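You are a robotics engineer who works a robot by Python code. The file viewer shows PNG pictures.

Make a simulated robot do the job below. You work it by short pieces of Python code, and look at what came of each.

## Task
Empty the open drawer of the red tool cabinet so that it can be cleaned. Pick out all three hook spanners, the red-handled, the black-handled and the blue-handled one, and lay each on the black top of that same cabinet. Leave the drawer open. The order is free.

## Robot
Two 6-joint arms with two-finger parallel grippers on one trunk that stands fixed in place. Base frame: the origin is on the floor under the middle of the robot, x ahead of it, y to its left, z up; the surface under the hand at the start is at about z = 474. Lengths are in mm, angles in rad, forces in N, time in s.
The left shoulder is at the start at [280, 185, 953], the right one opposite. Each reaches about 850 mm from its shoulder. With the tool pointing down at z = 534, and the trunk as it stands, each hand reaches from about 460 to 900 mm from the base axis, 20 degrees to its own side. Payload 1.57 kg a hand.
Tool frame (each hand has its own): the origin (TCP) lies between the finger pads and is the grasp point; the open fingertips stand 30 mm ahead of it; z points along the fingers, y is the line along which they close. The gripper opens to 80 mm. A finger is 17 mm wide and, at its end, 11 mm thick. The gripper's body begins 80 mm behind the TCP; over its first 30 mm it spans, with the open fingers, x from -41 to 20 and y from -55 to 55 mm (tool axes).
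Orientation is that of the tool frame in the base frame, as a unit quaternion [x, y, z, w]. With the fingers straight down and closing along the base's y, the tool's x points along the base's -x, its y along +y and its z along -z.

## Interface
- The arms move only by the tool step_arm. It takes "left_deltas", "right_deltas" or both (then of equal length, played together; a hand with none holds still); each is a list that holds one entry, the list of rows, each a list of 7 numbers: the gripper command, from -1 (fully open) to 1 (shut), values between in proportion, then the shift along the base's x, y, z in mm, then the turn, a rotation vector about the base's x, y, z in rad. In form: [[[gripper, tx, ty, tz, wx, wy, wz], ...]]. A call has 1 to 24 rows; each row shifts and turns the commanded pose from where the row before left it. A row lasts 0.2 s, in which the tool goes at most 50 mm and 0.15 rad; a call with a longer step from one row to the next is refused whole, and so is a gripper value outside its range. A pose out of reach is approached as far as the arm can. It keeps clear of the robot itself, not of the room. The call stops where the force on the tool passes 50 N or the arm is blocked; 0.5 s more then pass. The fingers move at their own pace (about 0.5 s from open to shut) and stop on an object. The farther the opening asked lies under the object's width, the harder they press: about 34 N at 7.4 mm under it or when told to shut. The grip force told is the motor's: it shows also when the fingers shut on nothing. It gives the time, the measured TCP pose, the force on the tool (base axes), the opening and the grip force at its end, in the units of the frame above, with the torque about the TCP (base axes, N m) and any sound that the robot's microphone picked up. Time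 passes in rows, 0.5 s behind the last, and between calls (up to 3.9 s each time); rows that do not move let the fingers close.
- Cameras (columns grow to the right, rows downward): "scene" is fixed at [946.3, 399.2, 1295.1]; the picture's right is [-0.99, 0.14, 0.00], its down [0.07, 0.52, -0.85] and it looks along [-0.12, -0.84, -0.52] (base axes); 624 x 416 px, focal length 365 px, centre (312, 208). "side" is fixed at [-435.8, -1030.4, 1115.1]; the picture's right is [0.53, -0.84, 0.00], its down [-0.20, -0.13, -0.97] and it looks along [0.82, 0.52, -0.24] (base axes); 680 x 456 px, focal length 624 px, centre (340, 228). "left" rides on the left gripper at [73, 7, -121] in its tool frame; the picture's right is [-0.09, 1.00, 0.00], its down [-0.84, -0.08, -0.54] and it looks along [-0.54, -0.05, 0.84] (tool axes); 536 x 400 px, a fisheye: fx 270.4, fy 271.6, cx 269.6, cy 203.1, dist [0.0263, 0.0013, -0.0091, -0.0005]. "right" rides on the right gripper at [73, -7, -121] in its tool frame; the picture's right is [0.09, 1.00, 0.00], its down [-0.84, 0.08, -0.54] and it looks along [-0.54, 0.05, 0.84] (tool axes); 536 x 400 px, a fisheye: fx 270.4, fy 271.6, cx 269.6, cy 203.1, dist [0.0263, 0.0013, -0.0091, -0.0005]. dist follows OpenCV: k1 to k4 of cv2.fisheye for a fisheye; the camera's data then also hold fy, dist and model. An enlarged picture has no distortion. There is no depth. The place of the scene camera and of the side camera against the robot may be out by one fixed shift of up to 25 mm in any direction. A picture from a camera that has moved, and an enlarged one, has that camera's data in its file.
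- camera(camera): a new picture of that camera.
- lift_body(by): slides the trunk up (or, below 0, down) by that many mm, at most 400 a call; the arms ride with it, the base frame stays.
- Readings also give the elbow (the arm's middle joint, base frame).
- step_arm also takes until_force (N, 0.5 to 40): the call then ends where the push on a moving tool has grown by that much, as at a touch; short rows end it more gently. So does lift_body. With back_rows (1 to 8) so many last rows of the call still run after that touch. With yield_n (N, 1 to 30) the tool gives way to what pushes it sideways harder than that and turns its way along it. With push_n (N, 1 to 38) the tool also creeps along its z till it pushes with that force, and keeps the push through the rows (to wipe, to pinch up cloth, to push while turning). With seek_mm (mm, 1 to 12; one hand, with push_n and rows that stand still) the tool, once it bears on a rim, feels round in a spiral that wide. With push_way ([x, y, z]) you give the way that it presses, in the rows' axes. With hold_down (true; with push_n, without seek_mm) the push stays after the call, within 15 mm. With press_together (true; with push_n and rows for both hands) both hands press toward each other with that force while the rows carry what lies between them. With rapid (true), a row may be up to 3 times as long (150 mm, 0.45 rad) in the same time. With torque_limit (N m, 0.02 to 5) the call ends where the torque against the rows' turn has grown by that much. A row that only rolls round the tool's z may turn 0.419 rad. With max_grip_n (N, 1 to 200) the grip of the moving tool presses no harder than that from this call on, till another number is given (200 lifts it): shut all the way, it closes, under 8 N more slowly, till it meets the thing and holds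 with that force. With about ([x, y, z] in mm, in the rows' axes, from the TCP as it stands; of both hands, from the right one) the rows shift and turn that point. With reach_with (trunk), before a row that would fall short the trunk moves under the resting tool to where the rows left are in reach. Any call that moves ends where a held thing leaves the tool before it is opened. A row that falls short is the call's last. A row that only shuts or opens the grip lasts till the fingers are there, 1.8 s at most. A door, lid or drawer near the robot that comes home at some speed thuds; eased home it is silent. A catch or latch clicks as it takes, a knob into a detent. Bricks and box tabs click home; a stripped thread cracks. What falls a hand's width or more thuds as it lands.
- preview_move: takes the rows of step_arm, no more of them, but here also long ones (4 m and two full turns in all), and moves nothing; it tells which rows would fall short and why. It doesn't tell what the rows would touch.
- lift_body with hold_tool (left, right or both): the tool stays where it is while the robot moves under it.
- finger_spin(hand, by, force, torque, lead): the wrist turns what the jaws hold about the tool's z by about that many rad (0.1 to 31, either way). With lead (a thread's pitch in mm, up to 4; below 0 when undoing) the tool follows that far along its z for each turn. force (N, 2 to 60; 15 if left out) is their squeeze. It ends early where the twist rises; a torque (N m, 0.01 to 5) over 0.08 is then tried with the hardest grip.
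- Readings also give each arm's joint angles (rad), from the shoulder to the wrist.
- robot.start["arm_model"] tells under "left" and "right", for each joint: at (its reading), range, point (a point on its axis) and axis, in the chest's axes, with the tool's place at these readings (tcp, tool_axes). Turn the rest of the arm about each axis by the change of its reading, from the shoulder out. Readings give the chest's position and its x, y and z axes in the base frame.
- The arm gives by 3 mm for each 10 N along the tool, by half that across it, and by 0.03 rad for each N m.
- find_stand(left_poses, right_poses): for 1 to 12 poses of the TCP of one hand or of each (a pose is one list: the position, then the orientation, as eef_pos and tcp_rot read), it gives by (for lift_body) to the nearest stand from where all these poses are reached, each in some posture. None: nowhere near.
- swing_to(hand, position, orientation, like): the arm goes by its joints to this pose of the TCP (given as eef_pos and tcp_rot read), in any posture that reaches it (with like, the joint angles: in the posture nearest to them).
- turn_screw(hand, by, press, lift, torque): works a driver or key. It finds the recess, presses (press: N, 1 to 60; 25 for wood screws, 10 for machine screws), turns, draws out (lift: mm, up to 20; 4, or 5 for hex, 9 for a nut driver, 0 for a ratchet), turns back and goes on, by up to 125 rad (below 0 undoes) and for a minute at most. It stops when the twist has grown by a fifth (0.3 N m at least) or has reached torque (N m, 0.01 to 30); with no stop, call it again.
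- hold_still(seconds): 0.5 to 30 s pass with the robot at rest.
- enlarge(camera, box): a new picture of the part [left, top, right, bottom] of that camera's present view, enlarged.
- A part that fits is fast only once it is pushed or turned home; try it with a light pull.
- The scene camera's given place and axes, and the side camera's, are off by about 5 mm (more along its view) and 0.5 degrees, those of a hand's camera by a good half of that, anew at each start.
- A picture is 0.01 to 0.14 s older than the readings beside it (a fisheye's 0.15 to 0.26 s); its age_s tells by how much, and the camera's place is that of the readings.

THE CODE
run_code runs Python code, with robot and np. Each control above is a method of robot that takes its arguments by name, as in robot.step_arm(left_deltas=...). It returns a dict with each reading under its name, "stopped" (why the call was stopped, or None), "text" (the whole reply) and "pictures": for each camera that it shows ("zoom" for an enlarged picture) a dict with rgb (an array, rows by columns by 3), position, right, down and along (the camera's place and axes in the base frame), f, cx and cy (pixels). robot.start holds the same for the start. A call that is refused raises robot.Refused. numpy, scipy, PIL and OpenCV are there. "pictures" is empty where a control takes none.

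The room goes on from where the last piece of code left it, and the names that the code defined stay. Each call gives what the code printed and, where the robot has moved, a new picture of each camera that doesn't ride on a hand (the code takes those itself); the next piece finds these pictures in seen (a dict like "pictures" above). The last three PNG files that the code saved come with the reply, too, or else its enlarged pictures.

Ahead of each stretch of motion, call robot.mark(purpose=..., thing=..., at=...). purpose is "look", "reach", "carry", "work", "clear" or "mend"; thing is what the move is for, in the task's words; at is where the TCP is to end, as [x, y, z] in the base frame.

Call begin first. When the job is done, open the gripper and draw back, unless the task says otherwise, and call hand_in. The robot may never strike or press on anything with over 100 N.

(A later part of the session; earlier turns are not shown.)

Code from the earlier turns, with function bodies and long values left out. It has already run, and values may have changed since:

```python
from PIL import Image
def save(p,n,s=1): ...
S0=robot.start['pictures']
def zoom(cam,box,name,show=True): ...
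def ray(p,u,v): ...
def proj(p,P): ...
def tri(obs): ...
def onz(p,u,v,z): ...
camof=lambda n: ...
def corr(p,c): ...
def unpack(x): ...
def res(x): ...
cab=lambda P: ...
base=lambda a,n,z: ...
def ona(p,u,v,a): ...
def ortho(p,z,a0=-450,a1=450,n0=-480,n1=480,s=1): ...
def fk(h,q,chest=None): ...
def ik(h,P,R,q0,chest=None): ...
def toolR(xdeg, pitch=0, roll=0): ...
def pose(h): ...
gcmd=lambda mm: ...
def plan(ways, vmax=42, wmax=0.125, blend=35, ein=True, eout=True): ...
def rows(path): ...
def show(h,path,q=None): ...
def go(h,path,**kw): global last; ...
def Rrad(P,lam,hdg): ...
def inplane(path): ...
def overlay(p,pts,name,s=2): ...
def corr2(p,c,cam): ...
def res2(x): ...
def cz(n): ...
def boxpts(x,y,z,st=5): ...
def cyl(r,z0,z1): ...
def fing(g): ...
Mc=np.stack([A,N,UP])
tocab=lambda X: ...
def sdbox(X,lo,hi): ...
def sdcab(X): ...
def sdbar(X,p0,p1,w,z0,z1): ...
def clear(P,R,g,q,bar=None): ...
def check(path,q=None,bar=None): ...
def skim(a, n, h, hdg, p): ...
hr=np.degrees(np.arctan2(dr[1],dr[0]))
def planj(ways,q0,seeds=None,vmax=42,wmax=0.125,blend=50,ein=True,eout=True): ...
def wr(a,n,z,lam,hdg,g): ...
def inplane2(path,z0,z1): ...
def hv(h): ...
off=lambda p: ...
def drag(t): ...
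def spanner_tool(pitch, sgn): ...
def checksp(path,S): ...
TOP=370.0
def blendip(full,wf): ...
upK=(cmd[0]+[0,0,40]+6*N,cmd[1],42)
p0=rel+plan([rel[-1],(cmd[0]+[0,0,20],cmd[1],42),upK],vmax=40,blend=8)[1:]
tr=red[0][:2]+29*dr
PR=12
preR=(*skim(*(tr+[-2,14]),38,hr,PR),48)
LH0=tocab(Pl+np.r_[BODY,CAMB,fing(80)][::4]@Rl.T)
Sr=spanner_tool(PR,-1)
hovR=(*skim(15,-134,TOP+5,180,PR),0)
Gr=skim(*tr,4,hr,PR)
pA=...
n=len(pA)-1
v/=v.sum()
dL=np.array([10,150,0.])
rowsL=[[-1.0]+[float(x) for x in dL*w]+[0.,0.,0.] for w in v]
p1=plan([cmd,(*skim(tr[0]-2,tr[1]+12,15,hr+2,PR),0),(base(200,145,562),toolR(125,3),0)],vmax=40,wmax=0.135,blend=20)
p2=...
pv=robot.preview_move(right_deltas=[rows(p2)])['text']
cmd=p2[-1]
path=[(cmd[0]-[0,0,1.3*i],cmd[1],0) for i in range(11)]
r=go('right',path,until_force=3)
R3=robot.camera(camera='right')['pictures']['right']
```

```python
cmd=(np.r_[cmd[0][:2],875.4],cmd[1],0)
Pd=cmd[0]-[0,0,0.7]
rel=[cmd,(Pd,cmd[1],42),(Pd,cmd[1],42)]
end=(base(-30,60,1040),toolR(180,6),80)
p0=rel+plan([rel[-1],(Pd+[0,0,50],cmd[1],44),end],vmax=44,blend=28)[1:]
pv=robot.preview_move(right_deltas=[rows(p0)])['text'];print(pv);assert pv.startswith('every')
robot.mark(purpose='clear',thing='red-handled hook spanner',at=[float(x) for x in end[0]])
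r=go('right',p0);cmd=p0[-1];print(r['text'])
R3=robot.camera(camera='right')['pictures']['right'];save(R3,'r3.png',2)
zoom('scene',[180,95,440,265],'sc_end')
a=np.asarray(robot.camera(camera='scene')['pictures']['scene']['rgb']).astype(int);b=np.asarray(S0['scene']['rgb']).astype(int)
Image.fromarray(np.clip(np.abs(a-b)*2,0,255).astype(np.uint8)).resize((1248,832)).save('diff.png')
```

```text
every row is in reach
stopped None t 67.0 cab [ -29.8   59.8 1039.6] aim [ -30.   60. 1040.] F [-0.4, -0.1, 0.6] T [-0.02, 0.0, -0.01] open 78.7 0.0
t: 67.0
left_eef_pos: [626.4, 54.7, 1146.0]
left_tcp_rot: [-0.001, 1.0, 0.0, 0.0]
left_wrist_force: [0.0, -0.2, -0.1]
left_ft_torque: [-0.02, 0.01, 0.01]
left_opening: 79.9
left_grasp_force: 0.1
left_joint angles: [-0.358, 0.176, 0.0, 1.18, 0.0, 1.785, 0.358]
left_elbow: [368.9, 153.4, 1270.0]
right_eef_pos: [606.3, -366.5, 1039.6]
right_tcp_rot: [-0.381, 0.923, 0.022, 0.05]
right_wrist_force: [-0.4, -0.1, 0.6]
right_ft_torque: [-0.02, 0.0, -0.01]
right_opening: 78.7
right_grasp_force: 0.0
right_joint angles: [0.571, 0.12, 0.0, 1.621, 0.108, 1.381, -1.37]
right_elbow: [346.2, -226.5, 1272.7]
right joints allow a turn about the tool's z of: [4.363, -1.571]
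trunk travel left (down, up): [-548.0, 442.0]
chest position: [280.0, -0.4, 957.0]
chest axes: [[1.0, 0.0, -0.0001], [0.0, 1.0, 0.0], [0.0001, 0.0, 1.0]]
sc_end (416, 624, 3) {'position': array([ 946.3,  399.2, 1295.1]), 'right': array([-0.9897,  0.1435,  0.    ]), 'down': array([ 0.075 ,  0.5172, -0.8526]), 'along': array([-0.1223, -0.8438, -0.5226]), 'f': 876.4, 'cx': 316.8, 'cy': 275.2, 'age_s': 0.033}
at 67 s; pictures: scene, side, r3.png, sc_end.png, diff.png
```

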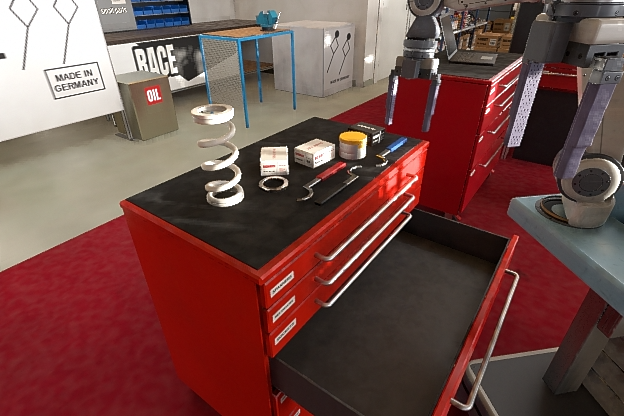

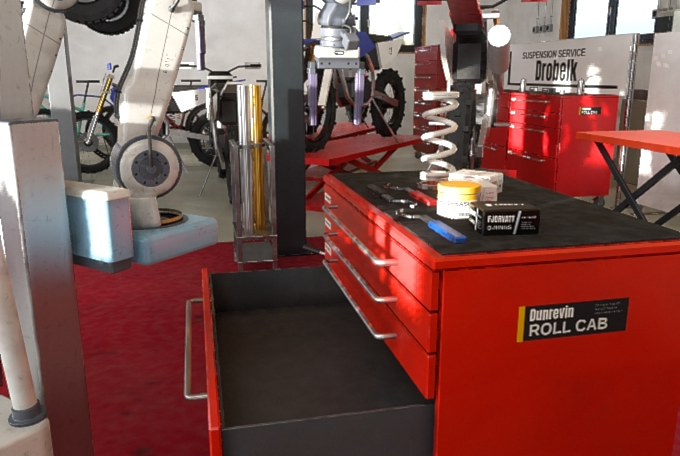

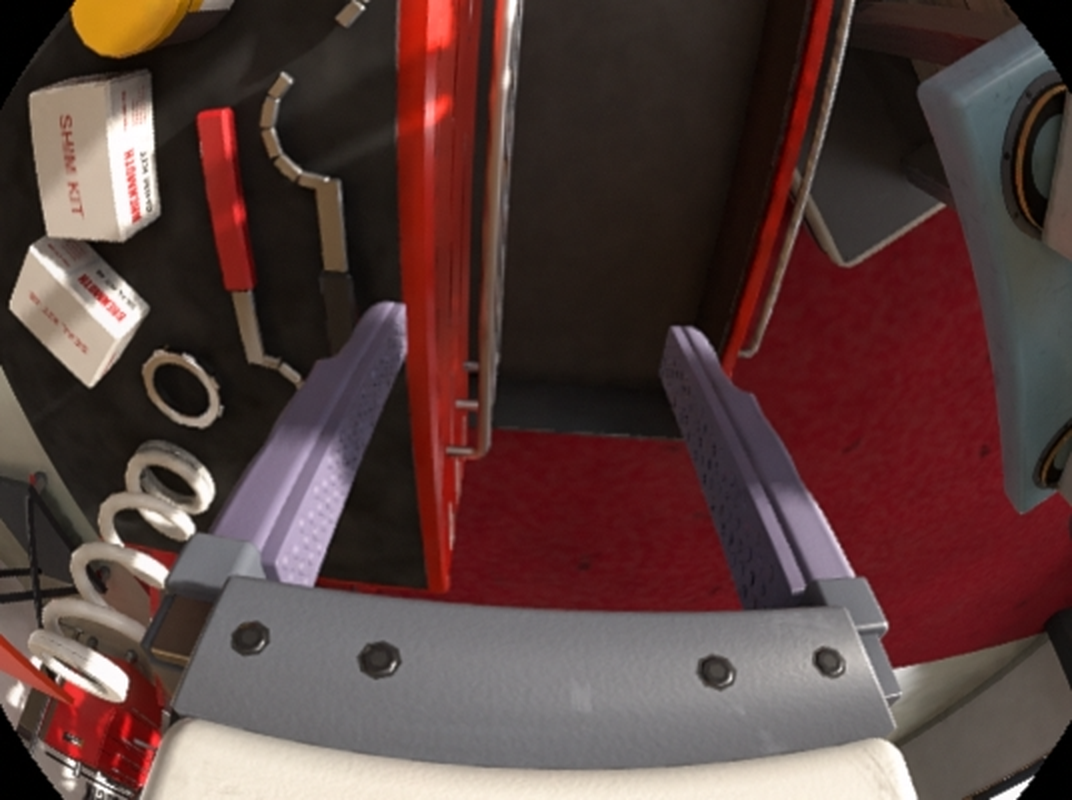

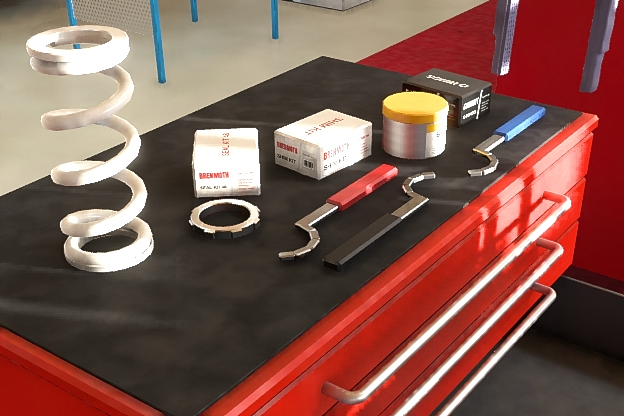

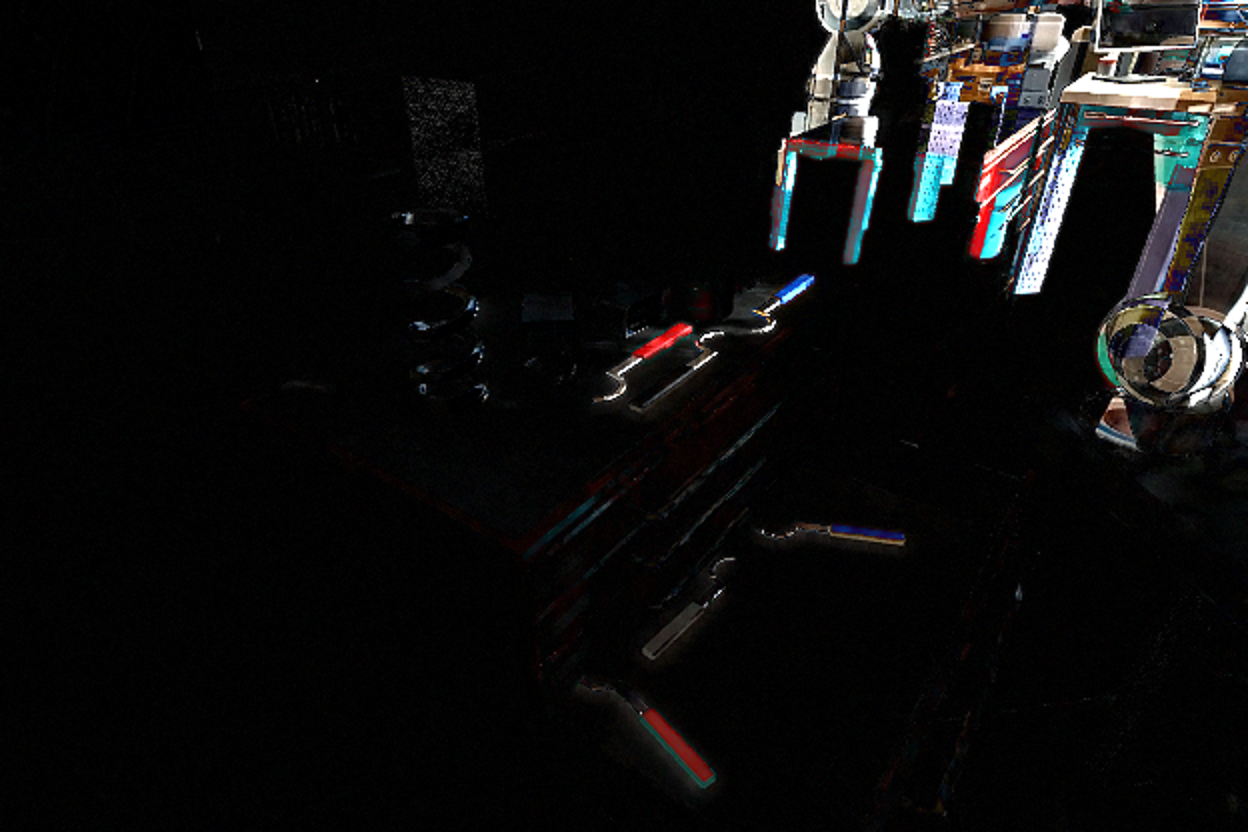

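Request:
hand_in()

```text
Handed in.
```

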